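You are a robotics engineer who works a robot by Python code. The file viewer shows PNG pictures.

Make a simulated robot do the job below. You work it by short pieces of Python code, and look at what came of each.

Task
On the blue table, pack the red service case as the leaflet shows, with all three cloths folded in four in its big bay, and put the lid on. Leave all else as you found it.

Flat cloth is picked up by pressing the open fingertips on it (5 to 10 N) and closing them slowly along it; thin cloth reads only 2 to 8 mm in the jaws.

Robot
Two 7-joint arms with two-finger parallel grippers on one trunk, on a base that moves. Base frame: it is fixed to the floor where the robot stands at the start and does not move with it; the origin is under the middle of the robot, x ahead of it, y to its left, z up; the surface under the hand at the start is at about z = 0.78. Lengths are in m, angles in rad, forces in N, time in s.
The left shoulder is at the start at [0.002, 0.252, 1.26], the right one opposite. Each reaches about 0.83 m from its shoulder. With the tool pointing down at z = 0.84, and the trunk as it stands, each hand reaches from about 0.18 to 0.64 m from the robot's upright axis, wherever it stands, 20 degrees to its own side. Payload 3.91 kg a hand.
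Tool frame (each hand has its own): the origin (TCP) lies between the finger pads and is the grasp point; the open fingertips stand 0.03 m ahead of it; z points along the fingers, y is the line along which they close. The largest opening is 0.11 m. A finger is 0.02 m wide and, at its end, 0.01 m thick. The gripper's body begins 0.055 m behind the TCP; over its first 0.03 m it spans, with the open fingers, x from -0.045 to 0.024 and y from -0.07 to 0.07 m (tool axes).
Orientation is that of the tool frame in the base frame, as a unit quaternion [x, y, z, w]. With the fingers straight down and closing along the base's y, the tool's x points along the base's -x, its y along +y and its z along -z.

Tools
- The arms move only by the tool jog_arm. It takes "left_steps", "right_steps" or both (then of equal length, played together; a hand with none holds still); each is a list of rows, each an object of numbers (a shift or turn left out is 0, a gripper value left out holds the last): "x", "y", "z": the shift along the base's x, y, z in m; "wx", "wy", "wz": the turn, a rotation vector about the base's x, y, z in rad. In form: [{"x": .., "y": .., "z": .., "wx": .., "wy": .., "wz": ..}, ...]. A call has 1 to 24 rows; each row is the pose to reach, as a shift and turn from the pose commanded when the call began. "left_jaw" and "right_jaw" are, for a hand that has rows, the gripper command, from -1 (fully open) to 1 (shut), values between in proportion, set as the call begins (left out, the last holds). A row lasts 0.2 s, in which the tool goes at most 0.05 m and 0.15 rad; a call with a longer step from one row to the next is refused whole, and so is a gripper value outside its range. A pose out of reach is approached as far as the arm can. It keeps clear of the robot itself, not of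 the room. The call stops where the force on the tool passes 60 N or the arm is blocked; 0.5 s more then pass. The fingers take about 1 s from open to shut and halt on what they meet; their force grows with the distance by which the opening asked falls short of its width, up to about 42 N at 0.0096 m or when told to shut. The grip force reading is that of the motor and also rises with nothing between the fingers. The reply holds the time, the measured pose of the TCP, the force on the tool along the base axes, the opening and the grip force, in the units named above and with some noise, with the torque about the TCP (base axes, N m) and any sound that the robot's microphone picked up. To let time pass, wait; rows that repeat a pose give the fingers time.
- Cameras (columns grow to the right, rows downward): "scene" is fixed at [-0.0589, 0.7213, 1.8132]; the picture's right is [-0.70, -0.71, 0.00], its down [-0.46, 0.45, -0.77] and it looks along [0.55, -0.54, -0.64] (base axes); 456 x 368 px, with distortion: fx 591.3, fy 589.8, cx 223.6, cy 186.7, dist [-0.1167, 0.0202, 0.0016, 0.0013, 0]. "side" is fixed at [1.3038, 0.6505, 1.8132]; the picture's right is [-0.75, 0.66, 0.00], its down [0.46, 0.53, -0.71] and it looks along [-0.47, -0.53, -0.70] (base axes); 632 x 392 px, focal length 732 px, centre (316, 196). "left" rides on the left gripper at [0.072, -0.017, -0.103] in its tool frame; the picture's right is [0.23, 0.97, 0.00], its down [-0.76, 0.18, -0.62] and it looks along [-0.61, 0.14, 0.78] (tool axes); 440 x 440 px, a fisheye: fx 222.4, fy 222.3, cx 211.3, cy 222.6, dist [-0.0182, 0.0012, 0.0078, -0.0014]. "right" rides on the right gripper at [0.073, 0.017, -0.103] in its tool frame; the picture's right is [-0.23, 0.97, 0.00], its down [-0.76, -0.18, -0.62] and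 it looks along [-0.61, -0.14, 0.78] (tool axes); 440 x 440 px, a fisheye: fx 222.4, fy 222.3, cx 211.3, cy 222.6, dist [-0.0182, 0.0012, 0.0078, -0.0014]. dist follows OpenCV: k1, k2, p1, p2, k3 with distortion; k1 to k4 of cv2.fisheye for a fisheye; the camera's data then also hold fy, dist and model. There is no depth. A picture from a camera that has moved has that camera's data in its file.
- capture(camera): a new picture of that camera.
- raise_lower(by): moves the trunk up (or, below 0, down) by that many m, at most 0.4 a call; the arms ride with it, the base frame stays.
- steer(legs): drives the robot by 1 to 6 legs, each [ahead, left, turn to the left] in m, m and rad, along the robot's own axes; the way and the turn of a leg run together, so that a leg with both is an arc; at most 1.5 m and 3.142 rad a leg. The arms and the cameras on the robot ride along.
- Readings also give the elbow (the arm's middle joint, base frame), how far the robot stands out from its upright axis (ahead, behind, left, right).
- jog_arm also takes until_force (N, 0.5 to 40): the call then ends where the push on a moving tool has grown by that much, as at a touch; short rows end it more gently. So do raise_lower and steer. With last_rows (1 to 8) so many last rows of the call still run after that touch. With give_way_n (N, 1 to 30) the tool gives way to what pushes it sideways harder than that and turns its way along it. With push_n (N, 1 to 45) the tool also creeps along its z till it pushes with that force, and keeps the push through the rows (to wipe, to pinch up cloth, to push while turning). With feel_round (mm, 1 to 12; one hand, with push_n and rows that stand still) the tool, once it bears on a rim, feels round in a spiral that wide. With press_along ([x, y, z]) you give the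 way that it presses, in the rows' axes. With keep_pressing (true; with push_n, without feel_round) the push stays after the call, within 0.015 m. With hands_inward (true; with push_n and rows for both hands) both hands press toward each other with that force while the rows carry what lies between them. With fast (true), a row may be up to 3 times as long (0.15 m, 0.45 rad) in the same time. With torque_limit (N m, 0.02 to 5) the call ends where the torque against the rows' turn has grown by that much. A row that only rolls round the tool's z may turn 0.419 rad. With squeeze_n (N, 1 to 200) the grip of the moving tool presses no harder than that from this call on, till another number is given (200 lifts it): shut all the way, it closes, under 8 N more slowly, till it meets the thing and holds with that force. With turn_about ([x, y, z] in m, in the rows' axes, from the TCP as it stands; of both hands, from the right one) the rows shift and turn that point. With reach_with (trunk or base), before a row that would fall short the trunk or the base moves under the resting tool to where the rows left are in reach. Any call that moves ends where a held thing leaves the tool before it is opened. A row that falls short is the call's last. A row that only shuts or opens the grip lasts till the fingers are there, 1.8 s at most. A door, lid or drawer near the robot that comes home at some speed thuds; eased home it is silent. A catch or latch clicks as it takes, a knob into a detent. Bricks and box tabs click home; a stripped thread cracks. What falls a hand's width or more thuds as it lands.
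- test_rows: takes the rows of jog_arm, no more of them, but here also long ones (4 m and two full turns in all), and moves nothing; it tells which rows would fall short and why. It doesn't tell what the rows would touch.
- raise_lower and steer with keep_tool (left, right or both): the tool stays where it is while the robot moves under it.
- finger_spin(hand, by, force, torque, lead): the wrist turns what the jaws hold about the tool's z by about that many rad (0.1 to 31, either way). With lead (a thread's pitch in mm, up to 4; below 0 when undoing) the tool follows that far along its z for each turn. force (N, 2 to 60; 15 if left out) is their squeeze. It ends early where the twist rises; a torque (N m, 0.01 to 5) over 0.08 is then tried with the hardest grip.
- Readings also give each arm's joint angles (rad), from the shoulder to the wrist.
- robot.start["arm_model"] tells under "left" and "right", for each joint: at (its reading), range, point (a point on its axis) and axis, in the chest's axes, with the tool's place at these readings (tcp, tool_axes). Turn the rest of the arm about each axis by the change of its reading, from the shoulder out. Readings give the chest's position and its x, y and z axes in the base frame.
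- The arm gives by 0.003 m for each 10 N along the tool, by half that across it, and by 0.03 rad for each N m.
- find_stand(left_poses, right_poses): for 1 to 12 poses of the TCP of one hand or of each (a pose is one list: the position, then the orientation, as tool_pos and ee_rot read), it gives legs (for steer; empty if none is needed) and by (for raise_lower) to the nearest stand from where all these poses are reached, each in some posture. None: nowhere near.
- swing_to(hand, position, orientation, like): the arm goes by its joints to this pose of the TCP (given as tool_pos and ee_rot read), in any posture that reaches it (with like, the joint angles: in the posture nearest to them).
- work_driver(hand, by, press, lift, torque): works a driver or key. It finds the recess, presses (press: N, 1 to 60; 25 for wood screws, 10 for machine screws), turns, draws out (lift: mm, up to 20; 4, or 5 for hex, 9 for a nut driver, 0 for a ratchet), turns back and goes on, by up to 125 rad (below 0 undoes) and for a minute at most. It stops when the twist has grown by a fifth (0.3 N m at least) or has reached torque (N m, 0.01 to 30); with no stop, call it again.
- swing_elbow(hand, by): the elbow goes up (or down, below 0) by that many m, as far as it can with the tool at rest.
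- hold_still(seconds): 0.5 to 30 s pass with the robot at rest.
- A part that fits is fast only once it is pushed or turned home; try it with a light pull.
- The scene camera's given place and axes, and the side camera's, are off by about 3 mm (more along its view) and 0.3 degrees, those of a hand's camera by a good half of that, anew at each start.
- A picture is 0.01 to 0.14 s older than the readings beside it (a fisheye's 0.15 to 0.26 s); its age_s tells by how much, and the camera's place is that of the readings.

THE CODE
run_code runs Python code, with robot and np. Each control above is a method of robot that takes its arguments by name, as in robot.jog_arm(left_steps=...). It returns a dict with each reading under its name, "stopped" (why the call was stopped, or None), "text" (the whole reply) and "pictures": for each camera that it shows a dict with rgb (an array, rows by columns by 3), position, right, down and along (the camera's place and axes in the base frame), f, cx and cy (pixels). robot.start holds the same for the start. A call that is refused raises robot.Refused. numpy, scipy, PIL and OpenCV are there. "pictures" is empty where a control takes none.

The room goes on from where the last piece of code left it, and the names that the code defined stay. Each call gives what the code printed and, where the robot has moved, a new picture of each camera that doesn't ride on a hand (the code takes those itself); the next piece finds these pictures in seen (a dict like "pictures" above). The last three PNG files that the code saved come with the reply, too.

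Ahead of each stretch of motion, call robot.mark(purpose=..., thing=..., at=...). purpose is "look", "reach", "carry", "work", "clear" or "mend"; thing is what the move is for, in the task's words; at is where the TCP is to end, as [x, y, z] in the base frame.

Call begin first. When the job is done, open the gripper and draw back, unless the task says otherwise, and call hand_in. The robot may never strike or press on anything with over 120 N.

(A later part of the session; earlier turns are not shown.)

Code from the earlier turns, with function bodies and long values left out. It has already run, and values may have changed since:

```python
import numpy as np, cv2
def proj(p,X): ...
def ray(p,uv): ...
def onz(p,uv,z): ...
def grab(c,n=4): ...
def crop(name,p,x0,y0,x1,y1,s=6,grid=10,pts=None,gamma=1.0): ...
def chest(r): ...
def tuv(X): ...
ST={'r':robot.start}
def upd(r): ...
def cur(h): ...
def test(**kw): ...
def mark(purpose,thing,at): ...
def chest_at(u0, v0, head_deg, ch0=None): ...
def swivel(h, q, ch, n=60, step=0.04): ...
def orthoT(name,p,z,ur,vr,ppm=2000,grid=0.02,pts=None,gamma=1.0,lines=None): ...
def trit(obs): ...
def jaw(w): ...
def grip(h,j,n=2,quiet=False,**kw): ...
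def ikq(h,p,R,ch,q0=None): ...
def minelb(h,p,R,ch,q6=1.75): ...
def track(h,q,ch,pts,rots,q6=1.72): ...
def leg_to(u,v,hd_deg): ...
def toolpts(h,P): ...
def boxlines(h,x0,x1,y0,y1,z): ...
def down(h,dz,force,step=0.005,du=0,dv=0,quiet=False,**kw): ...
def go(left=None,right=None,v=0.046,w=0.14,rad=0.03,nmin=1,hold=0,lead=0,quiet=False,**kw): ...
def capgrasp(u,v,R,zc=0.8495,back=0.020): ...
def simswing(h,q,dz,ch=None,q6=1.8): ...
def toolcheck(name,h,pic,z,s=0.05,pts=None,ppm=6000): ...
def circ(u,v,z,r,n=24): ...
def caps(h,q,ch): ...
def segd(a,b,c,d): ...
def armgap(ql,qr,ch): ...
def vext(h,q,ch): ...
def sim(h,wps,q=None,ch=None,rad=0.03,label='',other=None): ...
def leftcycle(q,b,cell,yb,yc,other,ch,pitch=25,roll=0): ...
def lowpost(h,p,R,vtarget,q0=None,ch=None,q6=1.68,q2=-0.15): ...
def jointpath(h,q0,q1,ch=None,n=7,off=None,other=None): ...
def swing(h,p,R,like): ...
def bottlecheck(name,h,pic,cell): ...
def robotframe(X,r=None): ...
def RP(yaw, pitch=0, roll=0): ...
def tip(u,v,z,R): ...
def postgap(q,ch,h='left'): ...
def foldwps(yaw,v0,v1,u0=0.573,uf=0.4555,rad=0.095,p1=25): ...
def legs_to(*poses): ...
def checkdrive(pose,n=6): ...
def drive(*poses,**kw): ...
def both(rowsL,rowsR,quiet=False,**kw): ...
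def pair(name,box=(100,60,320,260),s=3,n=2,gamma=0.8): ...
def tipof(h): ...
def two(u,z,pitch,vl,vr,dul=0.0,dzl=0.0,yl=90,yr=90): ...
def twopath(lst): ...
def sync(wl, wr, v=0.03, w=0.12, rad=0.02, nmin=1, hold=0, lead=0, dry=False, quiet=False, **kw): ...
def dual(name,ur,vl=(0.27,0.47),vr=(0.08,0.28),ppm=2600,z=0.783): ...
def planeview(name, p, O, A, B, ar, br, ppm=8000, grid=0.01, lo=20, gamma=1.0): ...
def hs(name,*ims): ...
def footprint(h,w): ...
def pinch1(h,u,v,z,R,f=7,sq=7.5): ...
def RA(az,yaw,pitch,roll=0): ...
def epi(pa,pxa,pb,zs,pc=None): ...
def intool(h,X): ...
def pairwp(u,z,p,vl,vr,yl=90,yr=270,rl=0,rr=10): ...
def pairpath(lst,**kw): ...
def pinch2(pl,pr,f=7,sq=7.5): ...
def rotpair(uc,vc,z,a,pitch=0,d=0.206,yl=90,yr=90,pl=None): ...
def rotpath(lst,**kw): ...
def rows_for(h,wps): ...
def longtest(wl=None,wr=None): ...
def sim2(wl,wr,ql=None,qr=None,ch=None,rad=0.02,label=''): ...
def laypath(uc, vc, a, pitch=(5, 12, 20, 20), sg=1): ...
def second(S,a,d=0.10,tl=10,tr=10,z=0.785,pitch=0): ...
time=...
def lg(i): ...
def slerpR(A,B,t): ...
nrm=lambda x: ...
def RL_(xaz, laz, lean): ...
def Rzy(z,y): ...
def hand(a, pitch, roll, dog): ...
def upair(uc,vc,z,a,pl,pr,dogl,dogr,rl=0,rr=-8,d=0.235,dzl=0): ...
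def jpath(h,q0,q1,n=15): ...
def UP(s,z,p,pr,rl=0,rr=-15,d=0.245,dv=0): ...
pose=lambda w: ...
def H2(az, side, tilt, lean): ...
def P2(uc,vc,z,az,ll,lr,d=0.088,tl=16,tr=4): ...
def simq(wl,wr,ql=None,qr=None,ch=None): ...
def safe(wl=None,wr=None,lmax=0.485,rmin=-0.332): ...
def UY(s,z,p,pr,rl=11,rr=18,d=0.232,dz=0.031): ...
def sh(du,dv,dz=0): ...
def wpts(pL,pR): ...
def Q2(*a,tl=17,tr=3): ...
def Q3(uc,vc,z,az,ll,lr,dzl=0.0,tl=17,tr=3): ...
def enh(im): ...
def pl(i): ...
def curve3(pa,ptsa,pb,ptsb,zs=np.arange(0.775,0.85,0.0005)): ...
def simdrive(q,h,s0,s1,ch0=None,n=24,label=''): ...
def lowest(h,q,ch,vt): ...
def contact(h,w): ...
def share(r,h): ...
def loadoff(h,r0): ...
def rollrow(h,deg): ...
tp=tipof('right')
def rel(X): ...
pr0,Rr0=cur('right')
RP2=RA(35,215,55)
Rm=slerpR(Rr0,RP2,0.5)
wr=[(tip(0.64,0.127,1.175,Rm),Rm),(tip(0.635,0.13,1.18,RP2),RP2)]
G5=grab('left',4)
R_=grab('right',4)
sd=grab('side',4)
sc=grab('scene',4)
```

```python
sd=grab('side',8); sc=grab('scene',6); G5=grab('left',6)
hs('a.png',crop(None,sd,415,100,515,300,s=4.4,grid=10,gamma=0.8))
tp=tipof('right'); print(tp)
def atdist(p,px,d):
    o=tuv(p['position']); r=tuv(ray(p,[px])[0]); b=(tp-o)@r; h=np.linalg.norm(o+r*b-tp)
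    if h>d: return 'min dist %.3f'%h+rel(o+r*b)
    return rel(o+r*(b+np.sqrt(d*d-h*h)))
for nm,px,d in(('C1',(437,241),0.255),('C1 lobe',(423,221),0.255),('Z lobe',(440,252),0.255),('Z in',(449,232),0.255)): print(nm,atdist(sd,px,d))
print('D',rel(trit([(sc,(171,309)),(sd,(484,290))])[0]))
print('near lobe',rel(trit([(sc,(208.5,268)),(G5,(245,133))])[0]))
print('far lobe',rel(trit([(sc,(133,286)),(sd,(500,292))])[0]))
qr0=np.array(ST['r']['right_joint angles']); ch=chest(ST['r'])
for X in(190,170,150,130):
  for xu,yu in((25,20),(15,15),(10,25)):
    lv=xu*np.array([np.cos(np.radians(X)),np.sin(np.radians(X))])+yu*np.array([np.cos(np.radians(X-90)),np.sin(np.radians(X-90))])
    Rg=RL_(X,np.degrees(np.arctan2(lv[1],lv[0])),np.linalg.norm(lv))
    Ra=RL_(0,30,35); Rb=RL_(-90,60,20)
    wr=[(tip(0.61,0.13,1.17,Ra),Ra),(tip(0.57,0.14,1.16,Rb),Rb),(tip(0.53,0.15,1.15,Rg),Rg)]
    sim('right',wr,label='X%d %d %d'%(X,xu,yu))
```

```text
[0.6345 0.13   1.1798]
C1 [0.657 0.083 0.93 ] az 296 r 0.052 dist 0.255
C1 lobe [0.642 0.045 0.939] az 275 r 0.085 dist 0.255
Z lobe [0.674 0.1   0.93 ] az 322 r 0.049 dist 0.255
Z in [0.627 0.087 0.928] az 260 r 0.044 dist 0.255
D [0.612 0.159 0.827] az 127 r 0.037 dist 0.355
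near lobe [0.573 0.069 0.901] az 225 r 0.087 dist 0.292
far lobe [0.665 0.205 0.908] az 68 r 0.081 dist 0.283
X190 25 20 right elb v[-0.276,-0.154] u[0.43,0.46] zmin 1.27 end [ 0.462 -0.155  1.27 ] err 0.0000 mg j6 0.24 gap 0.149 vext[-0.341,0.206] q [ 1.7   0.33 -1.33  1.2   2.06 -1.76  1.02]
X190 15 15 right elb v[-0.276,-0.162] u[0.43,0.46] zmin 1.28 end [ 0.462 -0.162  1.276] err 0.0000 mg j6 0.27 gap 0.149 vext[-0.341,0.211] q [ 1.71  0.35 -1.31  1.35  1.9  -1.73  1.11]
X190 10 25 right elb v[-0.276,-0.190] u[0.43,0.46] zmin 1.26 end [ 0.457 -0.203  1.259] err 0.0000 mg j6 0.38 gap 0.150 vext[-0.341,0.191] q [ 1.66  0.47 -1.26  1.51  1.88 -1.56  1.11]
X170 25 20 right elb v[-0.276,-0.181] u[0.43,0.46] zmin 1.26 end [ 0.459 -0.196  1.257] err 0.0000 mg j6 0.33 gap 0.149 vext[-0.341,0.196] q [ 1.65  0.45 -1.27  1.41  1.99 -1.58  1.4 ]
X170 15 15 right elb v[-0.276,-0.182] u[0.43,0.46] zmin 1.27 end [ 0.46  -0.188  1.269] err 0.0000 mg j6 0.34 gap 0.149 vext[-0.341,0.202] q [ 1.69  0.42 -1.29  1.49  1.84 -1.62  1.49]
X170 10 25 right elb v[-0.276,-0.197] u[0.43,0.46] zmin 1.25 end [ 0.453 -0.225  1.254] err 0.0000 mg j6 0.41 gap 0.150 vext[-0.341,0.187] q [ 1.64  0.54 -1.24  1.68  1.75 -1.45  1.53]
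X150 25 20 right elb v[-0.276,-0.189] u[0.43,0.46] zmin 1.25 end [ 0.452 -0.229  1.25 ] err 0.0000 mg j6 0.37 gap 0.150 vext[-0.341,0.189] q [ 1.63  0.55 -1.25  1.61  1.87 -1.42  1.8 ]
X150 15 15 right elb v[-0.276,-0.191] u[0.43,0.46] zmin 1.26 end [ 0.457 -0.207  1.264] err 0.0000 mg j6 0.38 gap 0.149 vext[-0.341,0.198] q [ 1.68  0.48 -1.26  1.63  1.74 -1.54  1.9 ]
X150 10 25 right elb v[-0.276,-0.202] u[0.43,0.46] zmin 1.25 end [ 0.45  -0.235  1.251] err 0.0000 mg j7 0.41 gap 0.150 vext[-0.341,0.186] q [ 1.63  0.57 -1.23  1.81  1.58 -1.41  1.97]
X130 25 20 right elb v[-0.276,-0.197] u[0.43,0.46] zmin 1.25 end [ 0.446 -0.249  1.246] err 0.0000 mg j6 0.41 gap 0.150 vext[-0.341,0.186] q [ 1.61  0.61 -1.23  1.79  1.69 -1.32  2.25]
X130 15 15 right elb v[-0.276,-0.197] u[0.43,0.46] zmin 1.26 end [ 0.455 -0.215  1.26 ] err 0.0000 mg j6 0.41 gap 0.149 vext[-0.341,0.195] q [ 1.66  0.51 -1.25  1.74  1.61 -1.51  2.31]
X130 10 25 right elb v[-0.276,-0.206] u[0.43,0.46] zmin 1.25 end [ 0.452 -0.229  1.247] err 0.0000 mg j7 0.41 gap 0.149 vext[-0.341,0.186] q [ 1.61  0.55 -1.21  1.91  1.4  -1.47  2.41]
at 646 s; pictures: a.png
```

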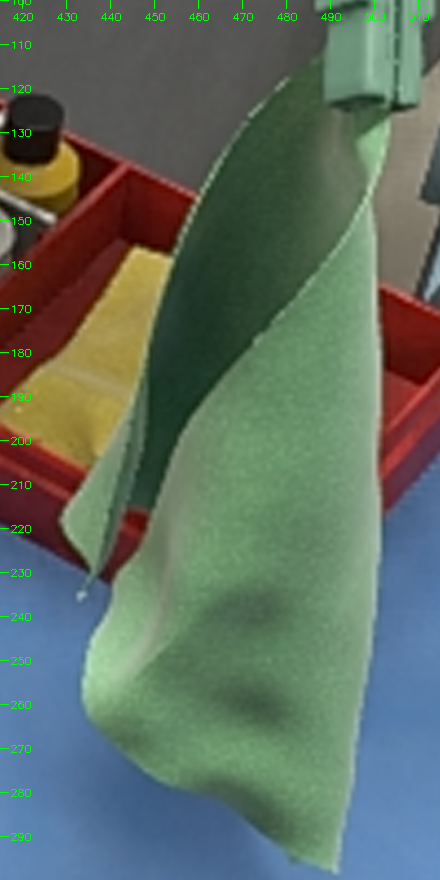

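```python
def RX(X,xu,yu):
    lv=xu*np.array([np.cos(np.radians(X)),np.sin(np.radians(X))])+yu*np.array([np.cos(np.radians(X-90)),np.sin(np.radians(X-90))])
    return RL_(X,np.degrees(np.arctan2(lv[1],lv[0])),np.linalg.norm(lv))
Ra=RL_(10,15,42); Rb=RL_(-70,50,22); Rc=RL_(-140,85,22); Rg=RX(150,24,24)
wr=[(tip(0.615,0.125,1.175,Ra),Ra),(tip(0.585,0.13,1.17,Rb),Rb),(tip(0.565,0.14,1.17,Rc),Rc),(tip(0.555,0.15,1.17,Rg),Rg)]
LW=RA(-50,180,68); pl0,Rl0=cur('left'); PLW=tip(0.485,0.275,0.975,LW)
wl=[(pl0+(PLW-pl0)*t,slerpR(Rl0,LW,t)) for t in(0.4,0.8,0.9,1.0)]
sim2(wl,wr); simq(wl,wr); safe(wl,wr); longtest(wl,wr)
```

```text
gap 0.184 (5, 5, 0.99)
    left elb v[0.363,0.373] end [0.081 0.363 0.931] err 0.0000 mg j2 0.40 q [ 0.2   0.    0.04  2.01  1.01 -1.4   2.23] post 0.071
    right elb v[-0.276,-0.200] end [ 0.453 -0.221  1.236] err 0.0000 mg j6 0.37 q [ 1.56  0.52 -1.1   1.55  1.79 -1.49  1.77] 
L [ 0.28  0.01  0.02  1.9   1.07 -1.42  2.16] [0.11 0.37 0.94] 0.000 | R [ 1.87  0.52 -1.54  1.9   1.04 -1.46 -1.71] [ 0.45 -0.22  1.31] 0.000 gap 0.205
L [ 0.23  0.    0.03  1.97  1.03 -1.41  2.21] [0.09 0.37 0.93] 0.000 | R [ 1.7   0.5  -1.24  1.69  1.43 -1.56 -0.54] [ 0.45 -0.21  1.27] 0.000 gap 0.200
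L [ 0.21  0.    0.04  1.99  1.02 -1.41  2.22] [0.08 0.36 0.93] 0.000 | R [ 1.64  0.48 -1.16  1.61  1.6  -1.58  0.63] [ 0.46 -0.21  1.26] 0.000 gap 0.191
L [ 0.2   0.    0.04  2.01  1.01 -1.4   2.23] [0.08 0.36 0.93] 0.000 | R [ 1.57  0.52 -1.11  1.55  1.79 -1.48  1.77] [ 0.45 -0.22  1.24] 0.000 gap 0.184
guard L elbow 0.373 ext 0.495 post 0.071 q6 1.44 q7 2.23
guard R elbow -0.276 q6 1.64 q7 2.59
TEST: right hand would fall short: row 3, 4 (row 3: joint 3, 7 at its end (1 is at the shoulder); short by 0.005 m and 2.007 rad; another posture of the arm reaches the last pose; with reach_with the robot looks for a place from which the rows are in reach)
at 646 s; pictures: scene, side
```

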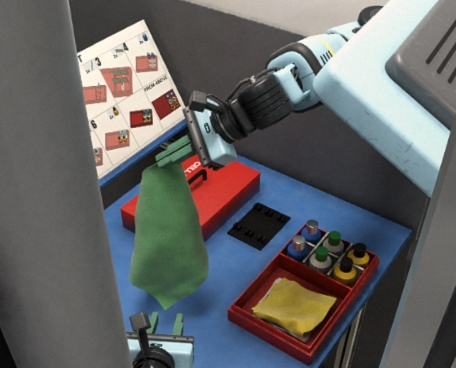

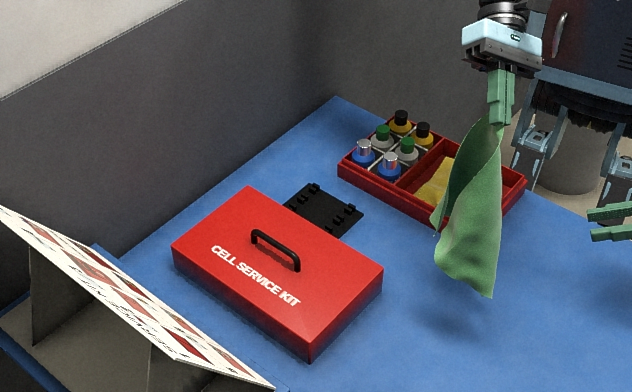

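```python
mark('work','green cloth',wr[-1][0])
r=sync(wl[:2],wr[:2],v=0.03,w=0.145,quiet=True)
sdm=grab('side',1); scm=grab('scene',1)
if r is not None and r['stopped'] is None and safe(wl[2:],wr[2:]): r=sync(wl[2:],wr[2:],v=0.03,w=0.145)
time.sleep(2.5)
G5=grab('left',4); R_=grab('right',4); sd=grab('side',4); sc=grab('scene',4)
hs('a.png',cv2.resize(G5['rgb'],None,fx=1.8,fy=1.8,interpolation=cv2.INTER_CUBIC),cv2.resize(R_['rgb'],None,fx=1.8,fy=1.8,interpolation=cv2.INTER_CUBIC))
hs('b.png',crop(None,sdm,450,50,610,300,s=2.6,grid=20,gamma=0.8),crop(None,sd,450,50,610,300,s=3.0,grid=20,gamma=0.8),crop(None,sc,110,160,270,360,s=3.8,grid=20,gamma=0.8))
```

```text
19 rows every row is in reach
guard L elbow 0.366 ext 0.492 post 0.071 q6 1.41 q7 2.23
guard R elbow -0.219 q6 1.62 q7 1.75
20 rows every row is in reach
t 655.0 stopped: None | base [0.0606, 0.1124, 0.361] chest [0.042, 0.1067, 1.2621] trunk [-0.514, 0.0]
  left uvz [0.4669 0.2962 0.9861] zdir [ 0.593 -0.715 -0.37 ] yaw 129.7 F [ 0.1 -0.3  0.5] w 0.0322 gf 0.0 elb [0.082 0.364 0.93 ] q [ 0.2   0.    0.04  2.01  1.01 -1.4   2.23]
  right uvz [0.5592 0.134  1.1942] zdir [-0.141  0.542 -0.828] yaw -35.7 F [-0.3 -0.6  0. ] w 0.0019 gf 16.9 elb [ 0.453 -0.221  1.235] q [ 1.57  0.52 -1.1   1.56  1.79 -1.48  1.77]
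  >> left joints allow a turn about the tool's z of: [6.283, -0.524]
  >> right joints allow a turn about the tool's z of: [1.222, -4.712]
  >> stops so far: 3
at 658 s; pictures: scene, side, a.png, b.png
```

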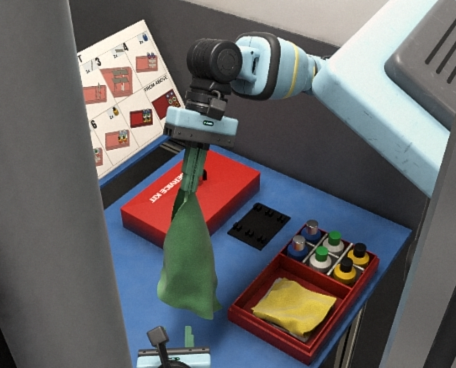

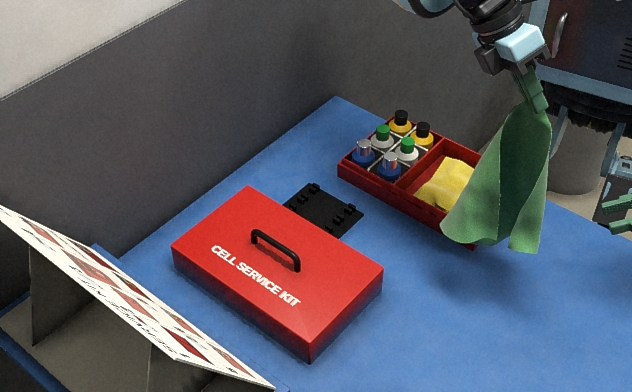

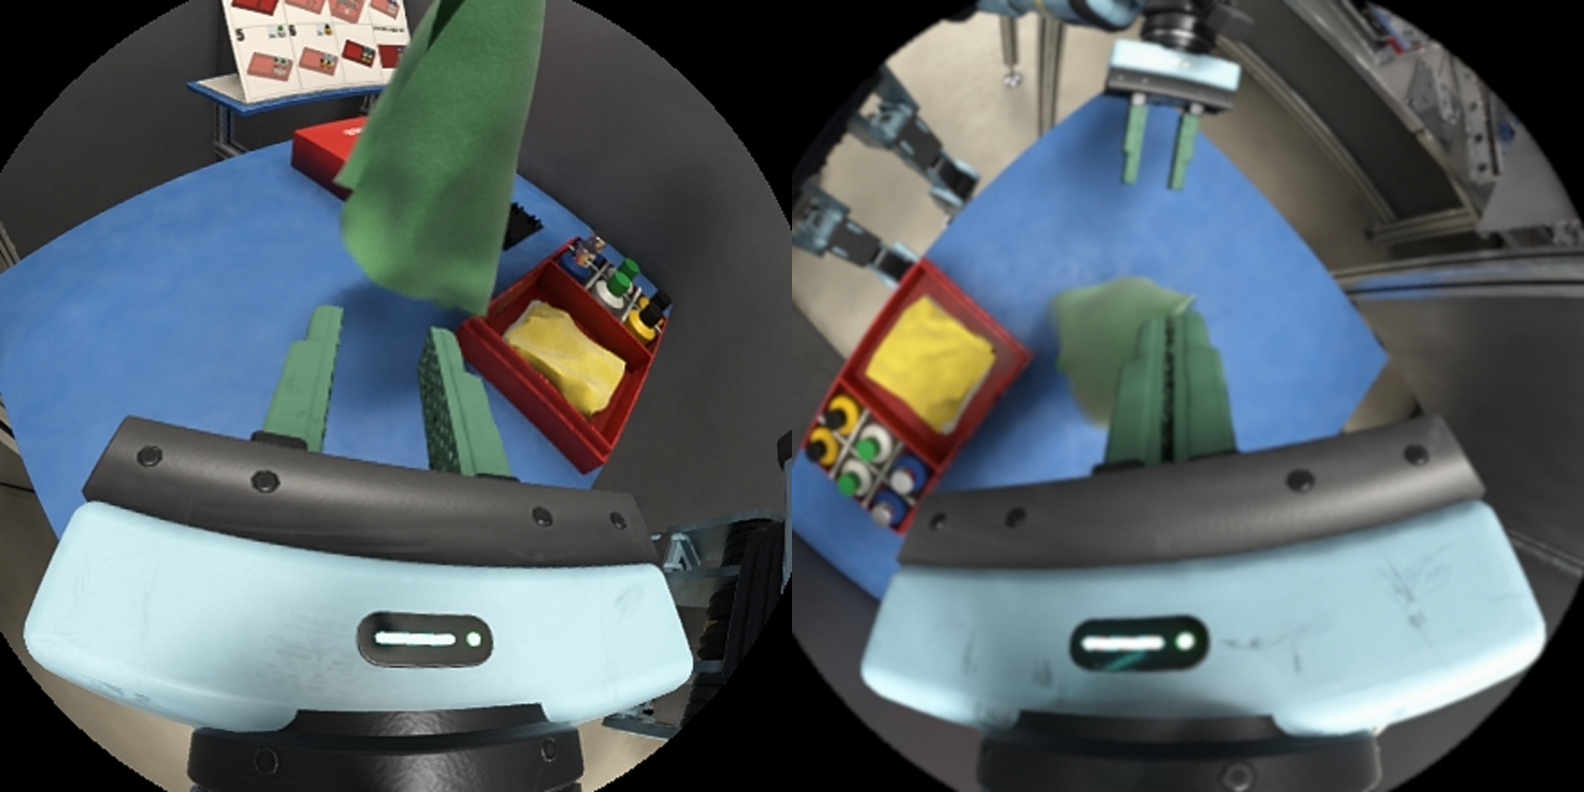

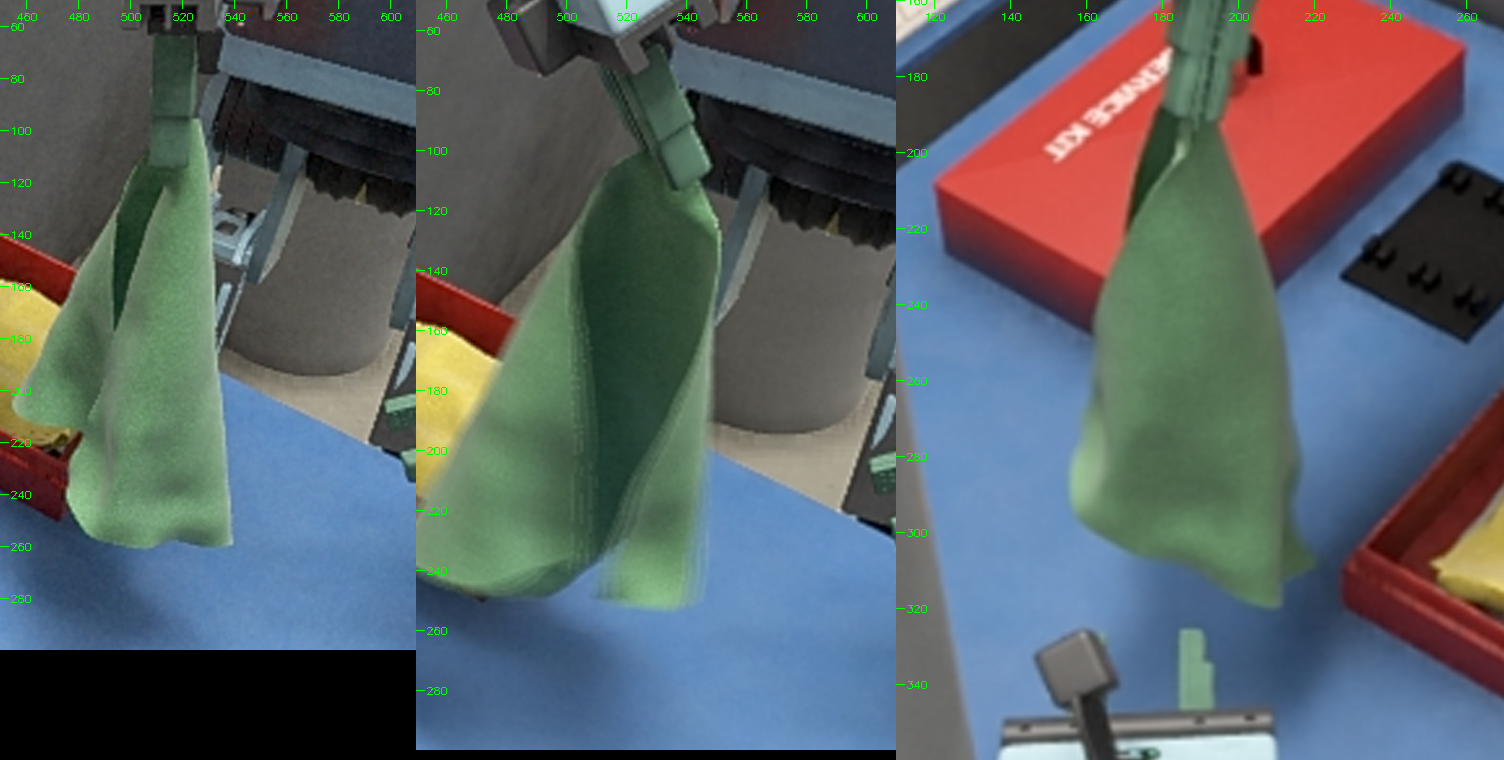

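```python
r=upd(robot.hold_still(seconds=3))
G5=grab('left',3); R_=grab('right',3); sd=grab('side',3); sc=grab('scene',3)
hs('a.png',crop(None,G5,160,0,320,200,s=4,grid=10,gamma=0.8),crop(None,sd,430,90,570,270,s=4.5,grid=10,gamma=0.8))
hs('b.png',crop(None,sc,140,170,240,330,s=4.5,grid=10,gamma=0.8),crop(None,R_,130,130,260,250,s=5,grid=10,gamma=0.8))
```

```text
at 665 s; pictures: scene, side, a.png, b.png
```

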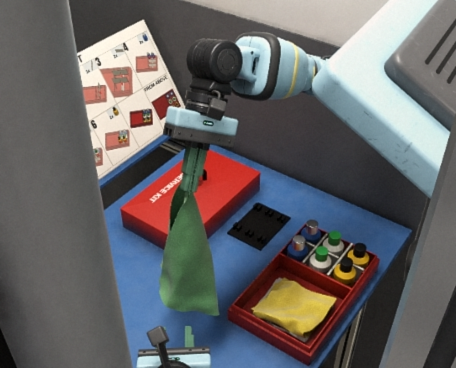

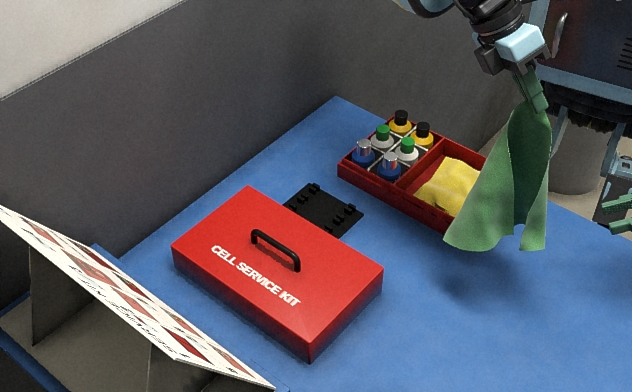

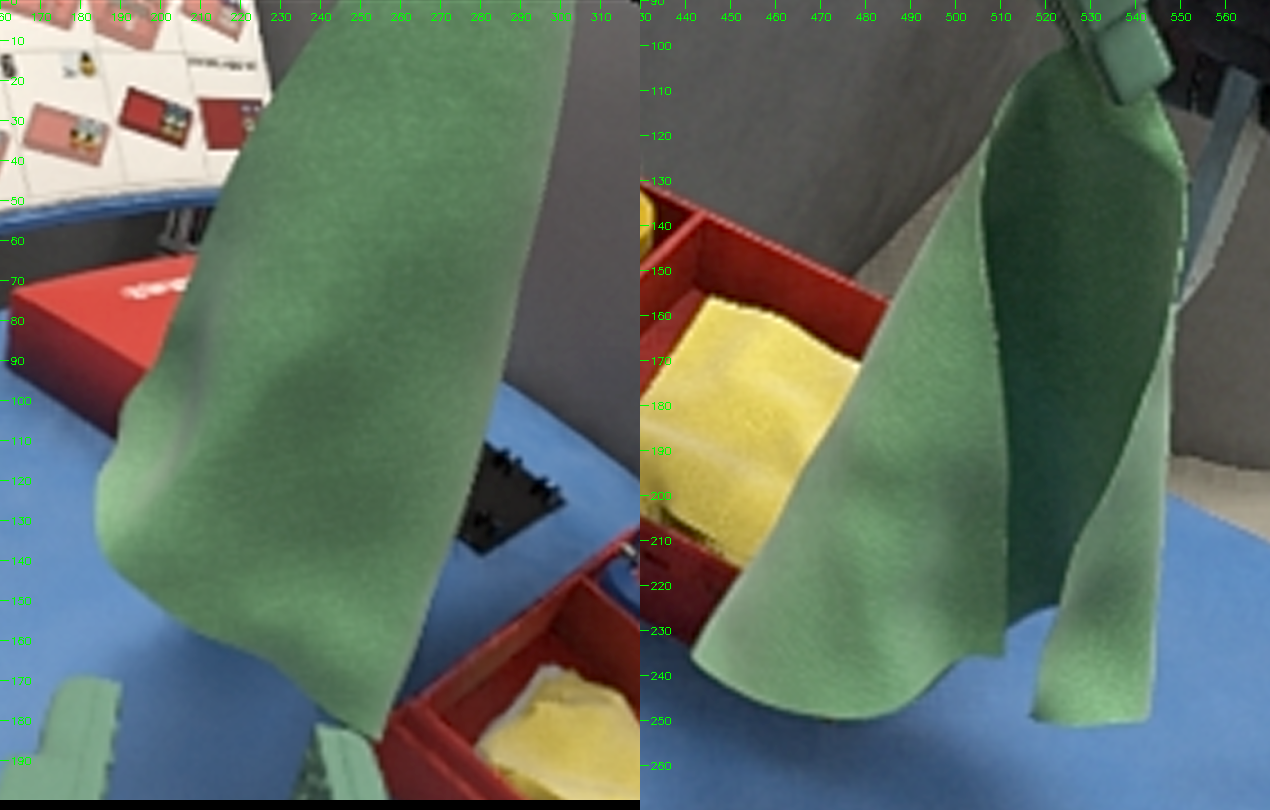

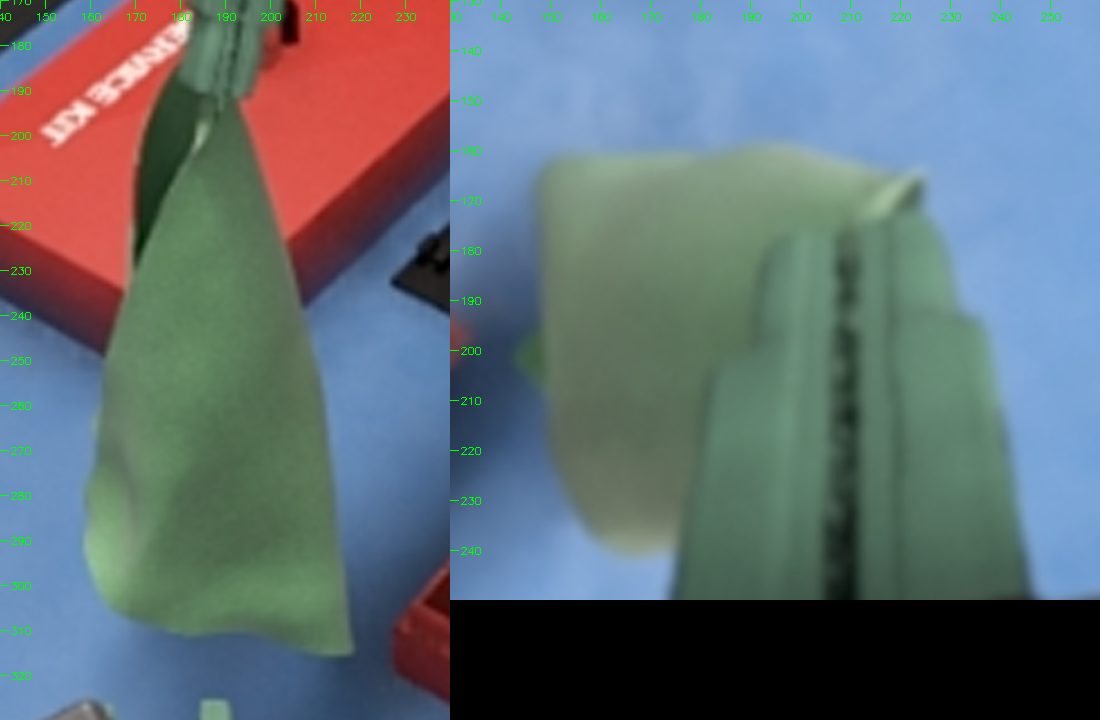

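```python
tp=tipof('right'); print(tp)
for nm,px,d in(('C1',(511,235.5),0.25),('C1',(511,235.5),0.26),('C1 bottom',(498,237),0.255),('C1 bottom2',(478,249),0.27),('C1 lobe',(441,236),0.28),('Z',(517,249),0.255),('Z lobe',(543,249),0.26)): print(nm,atdist(sd,px,d))
print('Zlobe',rel(trit([(sc,(159,290)),(G5,(184,128))])[0]))
ps=[]
for i in range(8):
    p=robot.capture(camera='side')['pictures']['side']; ps.append(crop(None,p,495,205,550,260,s=3.5,grid=10,gamma=0.8)); time.sleep(0.1)
hs('a.png',*ps)
for az in(-60,-75,-88):
    LG=RA(az,180,66); zd=tuv(LG.apply([0,0,1])); g=np.array([0.60,0.175,0.935]); Lm=RA((az-50)/2,180,67)
    sim('left',[(tip(0.53,0.30,0.985,Lm),Lm),(tip(*(g-zd*0.09),LG),LG),(tip(*g,LG),LG)],label=str(az))
```

```text
[0.555  0.1505 1.1694]
C1 [0.561 0.167 0.92 ] az 70 r 0.017 dist 0.250
C1 [0.551 0.164 0.91 ] az 105 r 0.014 dist 0.260
C1 bottom [0.573 0.15  0.915] az 359 r 0.018 dist 0.255
C1 bottom2 [0.609 0.135 0.905] az 344 r 0.056 dist 0.270
C1 lobe [0.627 0.074 0.91 ] az 313 r 0.105 dist 0.280
Z [0.58  0.188 0.918] az 57 r 0.045 dist 0.255
Z lobe [0.553 0.221 0.919] az 91 r 0.070 dist 0.260
Zlobe [0.631 0.162 0.882] az 8 r 0.077 dist 0.297
-60 left elb v[0.338,0.391] u[0.08,0.20] zmin 0.93 end [0.196 0.338 0.972] err 0.0000 mg j2 0.28 gap 0.100 vext[0.148,0.516] q [ 0.55 -0.12 -0.14  1.4   0.96 -1.27  2.03]
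-75 left elb v[0.361,0.409] u[0.08,0.24] zmin 0.93 end [0.24  0.361 1.003] err 0.0000 mg j2 0.32 gap 0.108 vext[0.149,0.533] q [ 0.72 -0.08 -0.16  1.13  1.13 -1.43  1.82]
-88 left elb v[0.364,0.422] u[0.08,0.29] zmin 0.93 end [0.285 0.37  1.049] err 0.0000 mg j2 0.32 gap 0.114 vext[0.149,0.543] q [ 0.92 -0.08 -0.19  0.79  1.23 -1.56  1.59]
at 665 s; pictures: a.png
```

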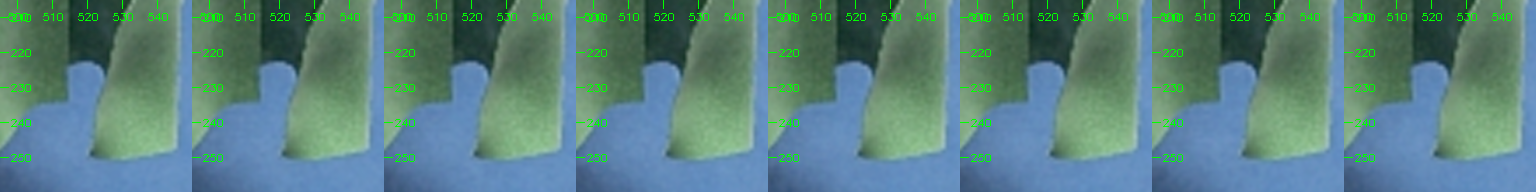

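```python
LG=RA(-88,180,68); Lm=RA(-68,180,68)
wl=[(tip(0.535,0.275,1.0,Lm),Lm),(tip(0.585,0.245,1.035,LG),LG)]
sim('left',wl)
if safe(wl) and test(left=wl):
    mark('reach','green cloth',wl[-1][0]); go(left=wl,v=0.025,left_jaw=jaw(0.028))
G5=grab('left',4); sd=grab('side',4); sc=grab('scene',3)
hs('a.png',crop(None,G5,100,0,360,290,s=3,grid=20,gamma=0.7),crop(None,sd,430,90,632,290,s=4,grid=10,gamma=0.8))
```

```text
left elb v[0.364,0.412] u[0.08,0.28] zmin 0.93 end [0.279 0.41  1.05 ] err 0.0000 mg j6 0.25 gap 0.108 vext[0.219,0.522] q [ 0.92  0.03 -0.11  1.09  1.34 -1.76  1.84]
guard L elbow 0.412 ext 0.523 post 0.061 q6 1.76 q7 2.23
7 rows: every row is in reach
t 667.3 stopped: None | base [0.0605, 0.1124, 0.361] chest [0.0418, 0.1067, 1.2621] trunk [-0.514, 0.0]
  left uvz [0.5842 0.2732 1.0468] zdir [ 0.037 -0.927 -0.374] yaw 92.3 F [-0.3 -0.2  0.4] w 0.0282 gf 0.1 elb [0.279 0.411 1.05 ] q [ 0.92  0.04 -0.12  1.1   1.34 -1.76  1.84]
  >> left joints allow a turn about the tool's z of: [4.712, -1.222]
  >> stops so far: 3
at 668 s; pictures: scene, side, a.png
```

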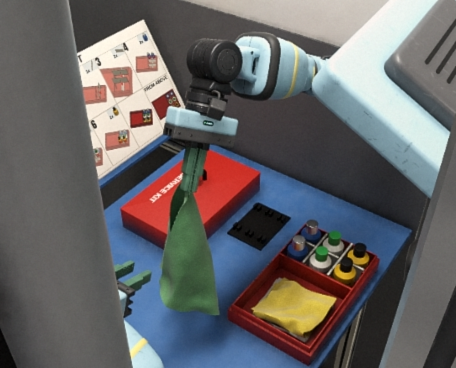

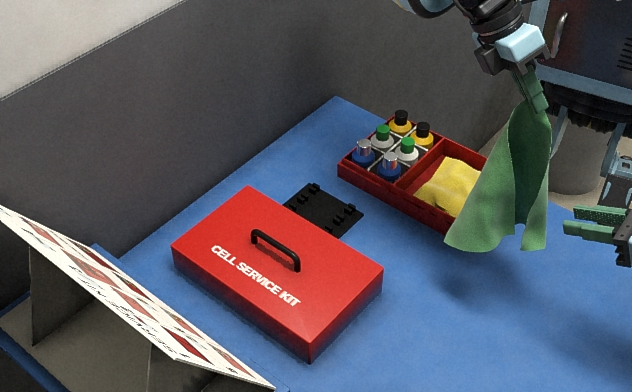

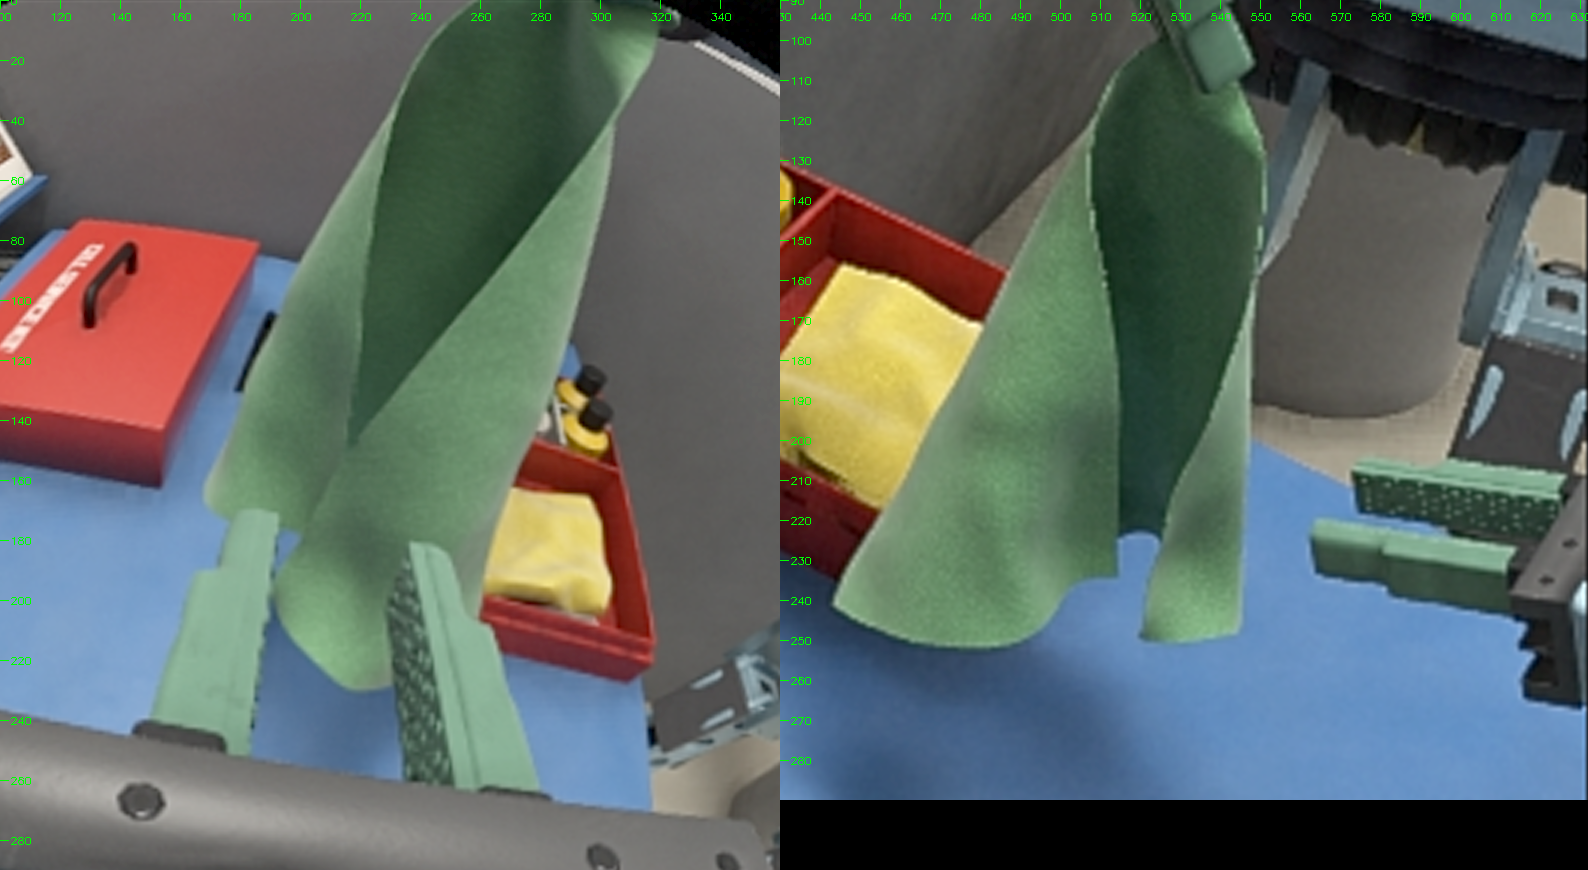

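```python
zs=np.arange(0.88,1.18,0.0005)
print('C1 edge'); EC=curve3(G5,[(232,28),(227,55),(223,80),(220,110),(218,135),(216,150)],sd,[(509,118),(508,140),(511,160),(514,180),(515,200),(514.5,234)],zs)
print('Z edge'); EZ=curve3(G5,[(303,42),(280,70),(255,100),(235,122),(216,148),(207,170),(192,195)],sd,[(551,135),(548,165),(541,185),(532,205),(525,225),(520,249)],zs)
print('C1 lobe',trit([(G5,(168,165)),(sd,(470,251))]))
for d in(0.24,0.25,0.26): print(atdist(sd,(514.5,234),d))
p,Rr=cur('left'); print('side-camera offset check',proj(sd,[p+Rr.apply([0.01,y,0.03]) for y in(-0.024,-0.014,0.014,0.024)]))
```

```text
C1 edge
(232, 28) [0.5996 0.1446 1.121 ] 0.9
(227, 55) [0.5972 0.1504 1.0965] 0.1
(223, 80) [0.5946 0.1565 1.074 ] 0.0
(220, 110) [0.5898 0.1623 1.0455] 0.2
(218, 135) [0.5849 0.1657 1.0185] 0.2
(216, 150) [0.5825 0.1681 1.0005] 0.1
Z edge
(303, 42) [0.5521 0.1817 1.1345] 0.5
(280, 70) [0.5604 0.1892 1.109 ] 0.5
(255, 100) [0.5693 0.1938 1.081 ] 0.3
(235, 122) [0.5774 0.1941 1.057 ] 0.1
(216, 148) [0.5852 0.1925 1.024 ] 0.2
(207, 170) [0.5871 0.1921 0.993 ] 0.2
(192, 195) [0.5956 0.1966 0.953 ] 0.2
C1 lobe (array([0.637 , 0.1338, 0.9244]), [array([ 0., -0.]), array([ 0., -0.])])
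[0.564 0.173 0.931] az 67 r 0.024 dist 0.240
[0.554 0.17  0.92 ] az 92 r 0.019 dist 0.250
[0.545 0.167 0.91 ] az 122 r 0.019 dist 0.260
side-camera offset check [[557.6685 221.3391]
 [560.5572 217.3534]
 [568.484  206.4165]
 [571.2588 202.588 ]]
at 668 s; pictures: none, as the robot has not moved
```

```python
LG=RA(-84,180,68); zd=tuv(LG.apply([0,0,1])); g=np.array([0.603,0.123,1.072])
wl=[(tip(*(g-zd*0.085),LG),LG),(tip(*g,LG),LG)]
q=sim('left',wl)
if safe(wl) and test(left=wl) and armgap(q,ST['r']['right_joint angles'],chest(ST['r']))>0.005:
    mark('reach','green cloth',wl[-1][0]); go(left=wl,v=0.016,rad=0.02)
G5=grab('left',4); sd=grab('side',4); sc=grab('scene',3)
hs('a.png',crop(None,G5,100,30,360,290,s=3,grid=20,gamma=0.7),crop(None,sd,430,90,632,290,s=4,grid=10,gamma=0.8))
```

```text
left elb v[0.347,0.411] u[0.28,0.29] zmin 1.05 end [0.29  0.347 1.055] err 0.0000 mg j2 0.25 gap 0.026 vext[0.097,0.509] q [ 0.93 -0.15 -0.22  1.18  1.21 -1.57  2.03]
guard L elbow 0.411 ext 0.509 post 0.072 q6 1.76 q7 2.07
5 rows: every row is in reach
t 670.6 stopped: None | base [0.0606, 0.1125, 0.361] chest [0.0419, 0.1068, 1.2622] trunk [-0.514, 0.0]
  left uvz [0.6002 0.1506 1.083 ] zdir [ 0.099 -0.921 -0.376] yaw 96.1 F [ 0.1 -0.1  0.7] w 0.0282 gf 0.1 elb [0.29  0.346 1.055] q [ 0.93 -0.15 -0.22  1.18  1.2  -1.57  2.03]
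  >> left joints allow a turn about the tool's z of: [5.061, -0.873]
  >> stops so far: 3
at 671 s; pictures: scene, side, a.png
```

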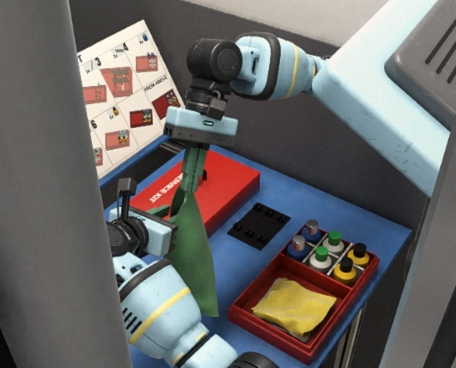

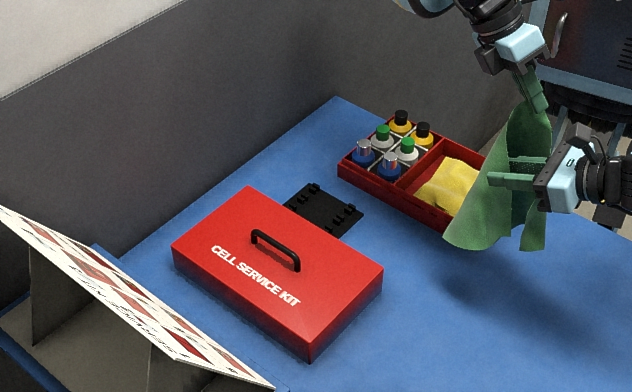

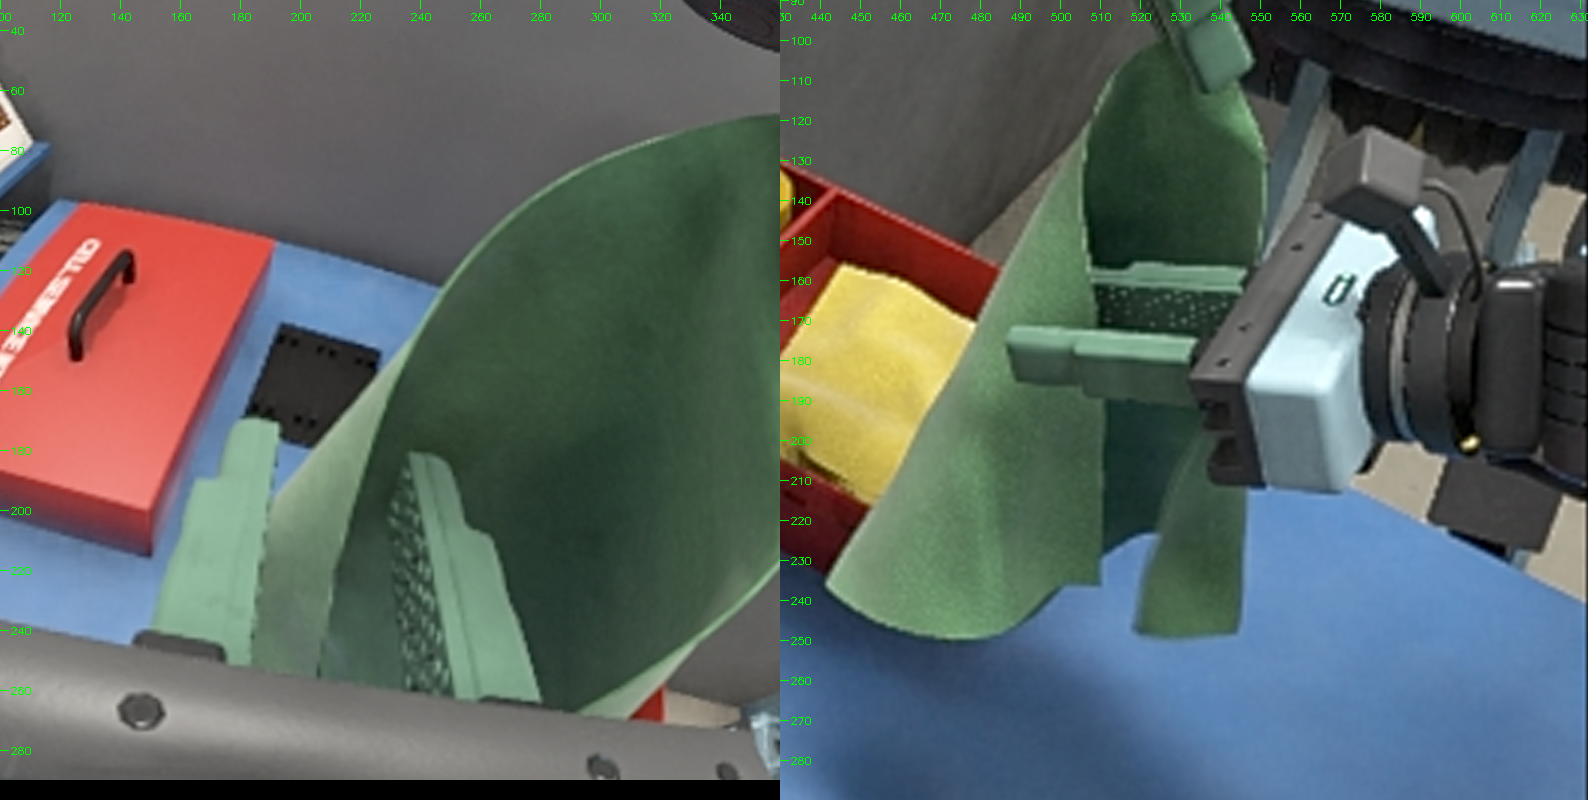

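```python
LG=RA(-80,180,68)
wl=[(tip(0.603,0.128,1.04,LG),LG),(tip(0.603,0.132,0.995,LG),LG)]
if safe(wl) and test(left=wl):
    mark('reach','green cloth',wl[-1][0]); go(left=wl,v=0.011,rad=0.02,left_jaw=jaw(0.012))
G5=grab('left',4); sd=grab('side',4); sc=grab('scene',3)
hs('a.png',crop(None,G5,100,30,360,290,s=3,grid=20,gamma=0.7),crop(None,sd,430,90,632,290,s=4,grid=10,gamma=0.8))
```

```text
guard L elbow 0.348 ext 0.415 post 0.086 q6 1.57 q7 2.03
2 rows: every row is in reach
t 673.9 stopped: None | base [0.0606, 0.1124, 0.361] chest [0.0419, 0.1068, 1.2622] trunk [-0.514, 0.0]
  left uvz [0.5982 0.1592 1.0056] zdir [ 0.163 -0.912 -0.376] yaw 100.1 F [0.  0.  0.9] w 0.013 gf 0.0 elb [0.263 0.348 1.024] q [ 0.81 -0.13 -0.21  1.14  1.17 -1.47  1.91]
  >> left joints allow a turn about the tool's z of: [4.887, -1.047]
  >> stops so far: 3
at 675 s; pictures: scene, side, a.png
```

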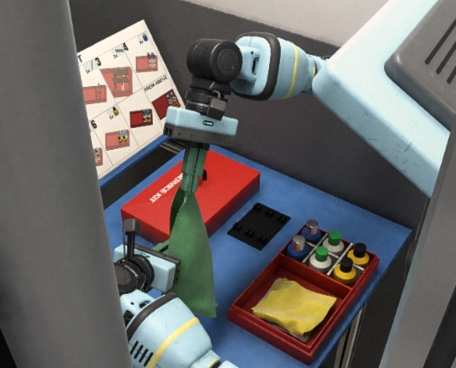

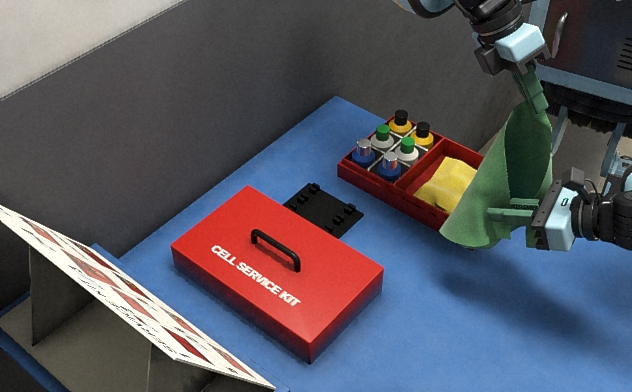

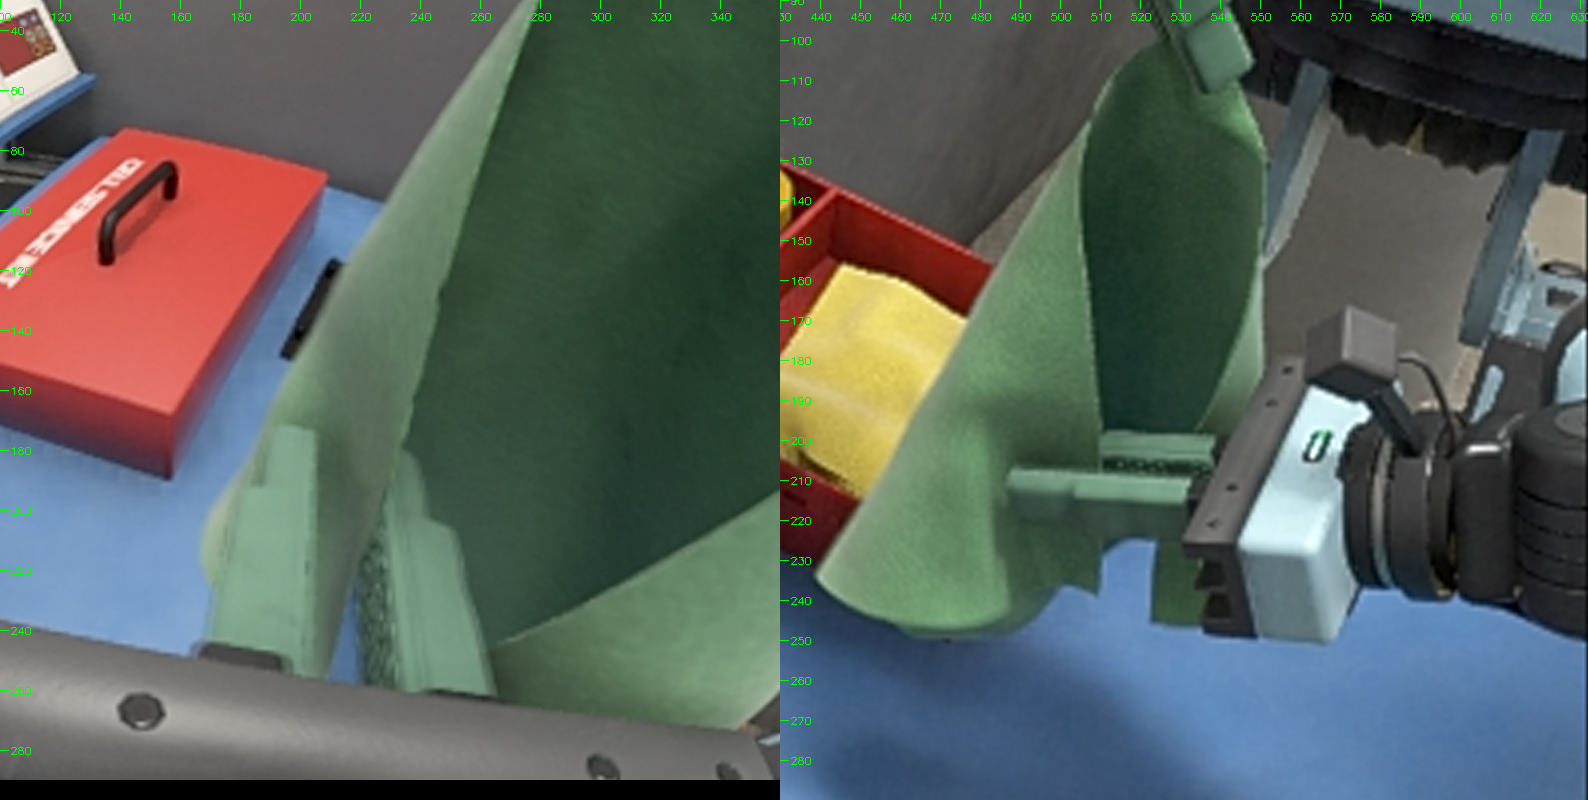

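```python
LG=RA(-78,180,68)
wl=[(tip(0.603,0.138,0.948,LG),LG)]
if safe(wl) and test(left=wl):
    mark('reach','green cloth',wl[-1][0]); go(left=wl,v=0.01,rad=0.02)
G5=grab('left',4); sd=grab('side',6); sc=grab('scene',3)
hs('a.png',crop(None,G5,130,90,330,290,s=3.8,grid=20,gamma=0.7),crop(None,sd,470,195,560,275,s=9,grid=10,gamma=0.8))
```

```text
guard L elbow 0.348 ext 0.415 post 0.086 q6 1.47 q7 1.91
2 rows: every row is in reach
t 677.6 stopped: None | base [0.0606, 0.1124, 0.361] chest [0.0419, 0.1068, 1.2621] trunk [-0.514, 0.0]
  left uvz [0.5968 0.1655 0.9599] zdir [ 0.19  -0.908 -0.373] yaw 101.8 F [-0.2 -0.4  0.7] w 0.0124 gf 0.1 elb [0.253 0.348 1.014] q [ 0.77 -0.13 -0.2   1.07  1.17 -1.41  1.8 ]
  >> left joints allow a turn about the tool's z of: [4.712, -1.222]
  >> stops so far: 3
at 678 s; pictures: scene, side, a.png
```

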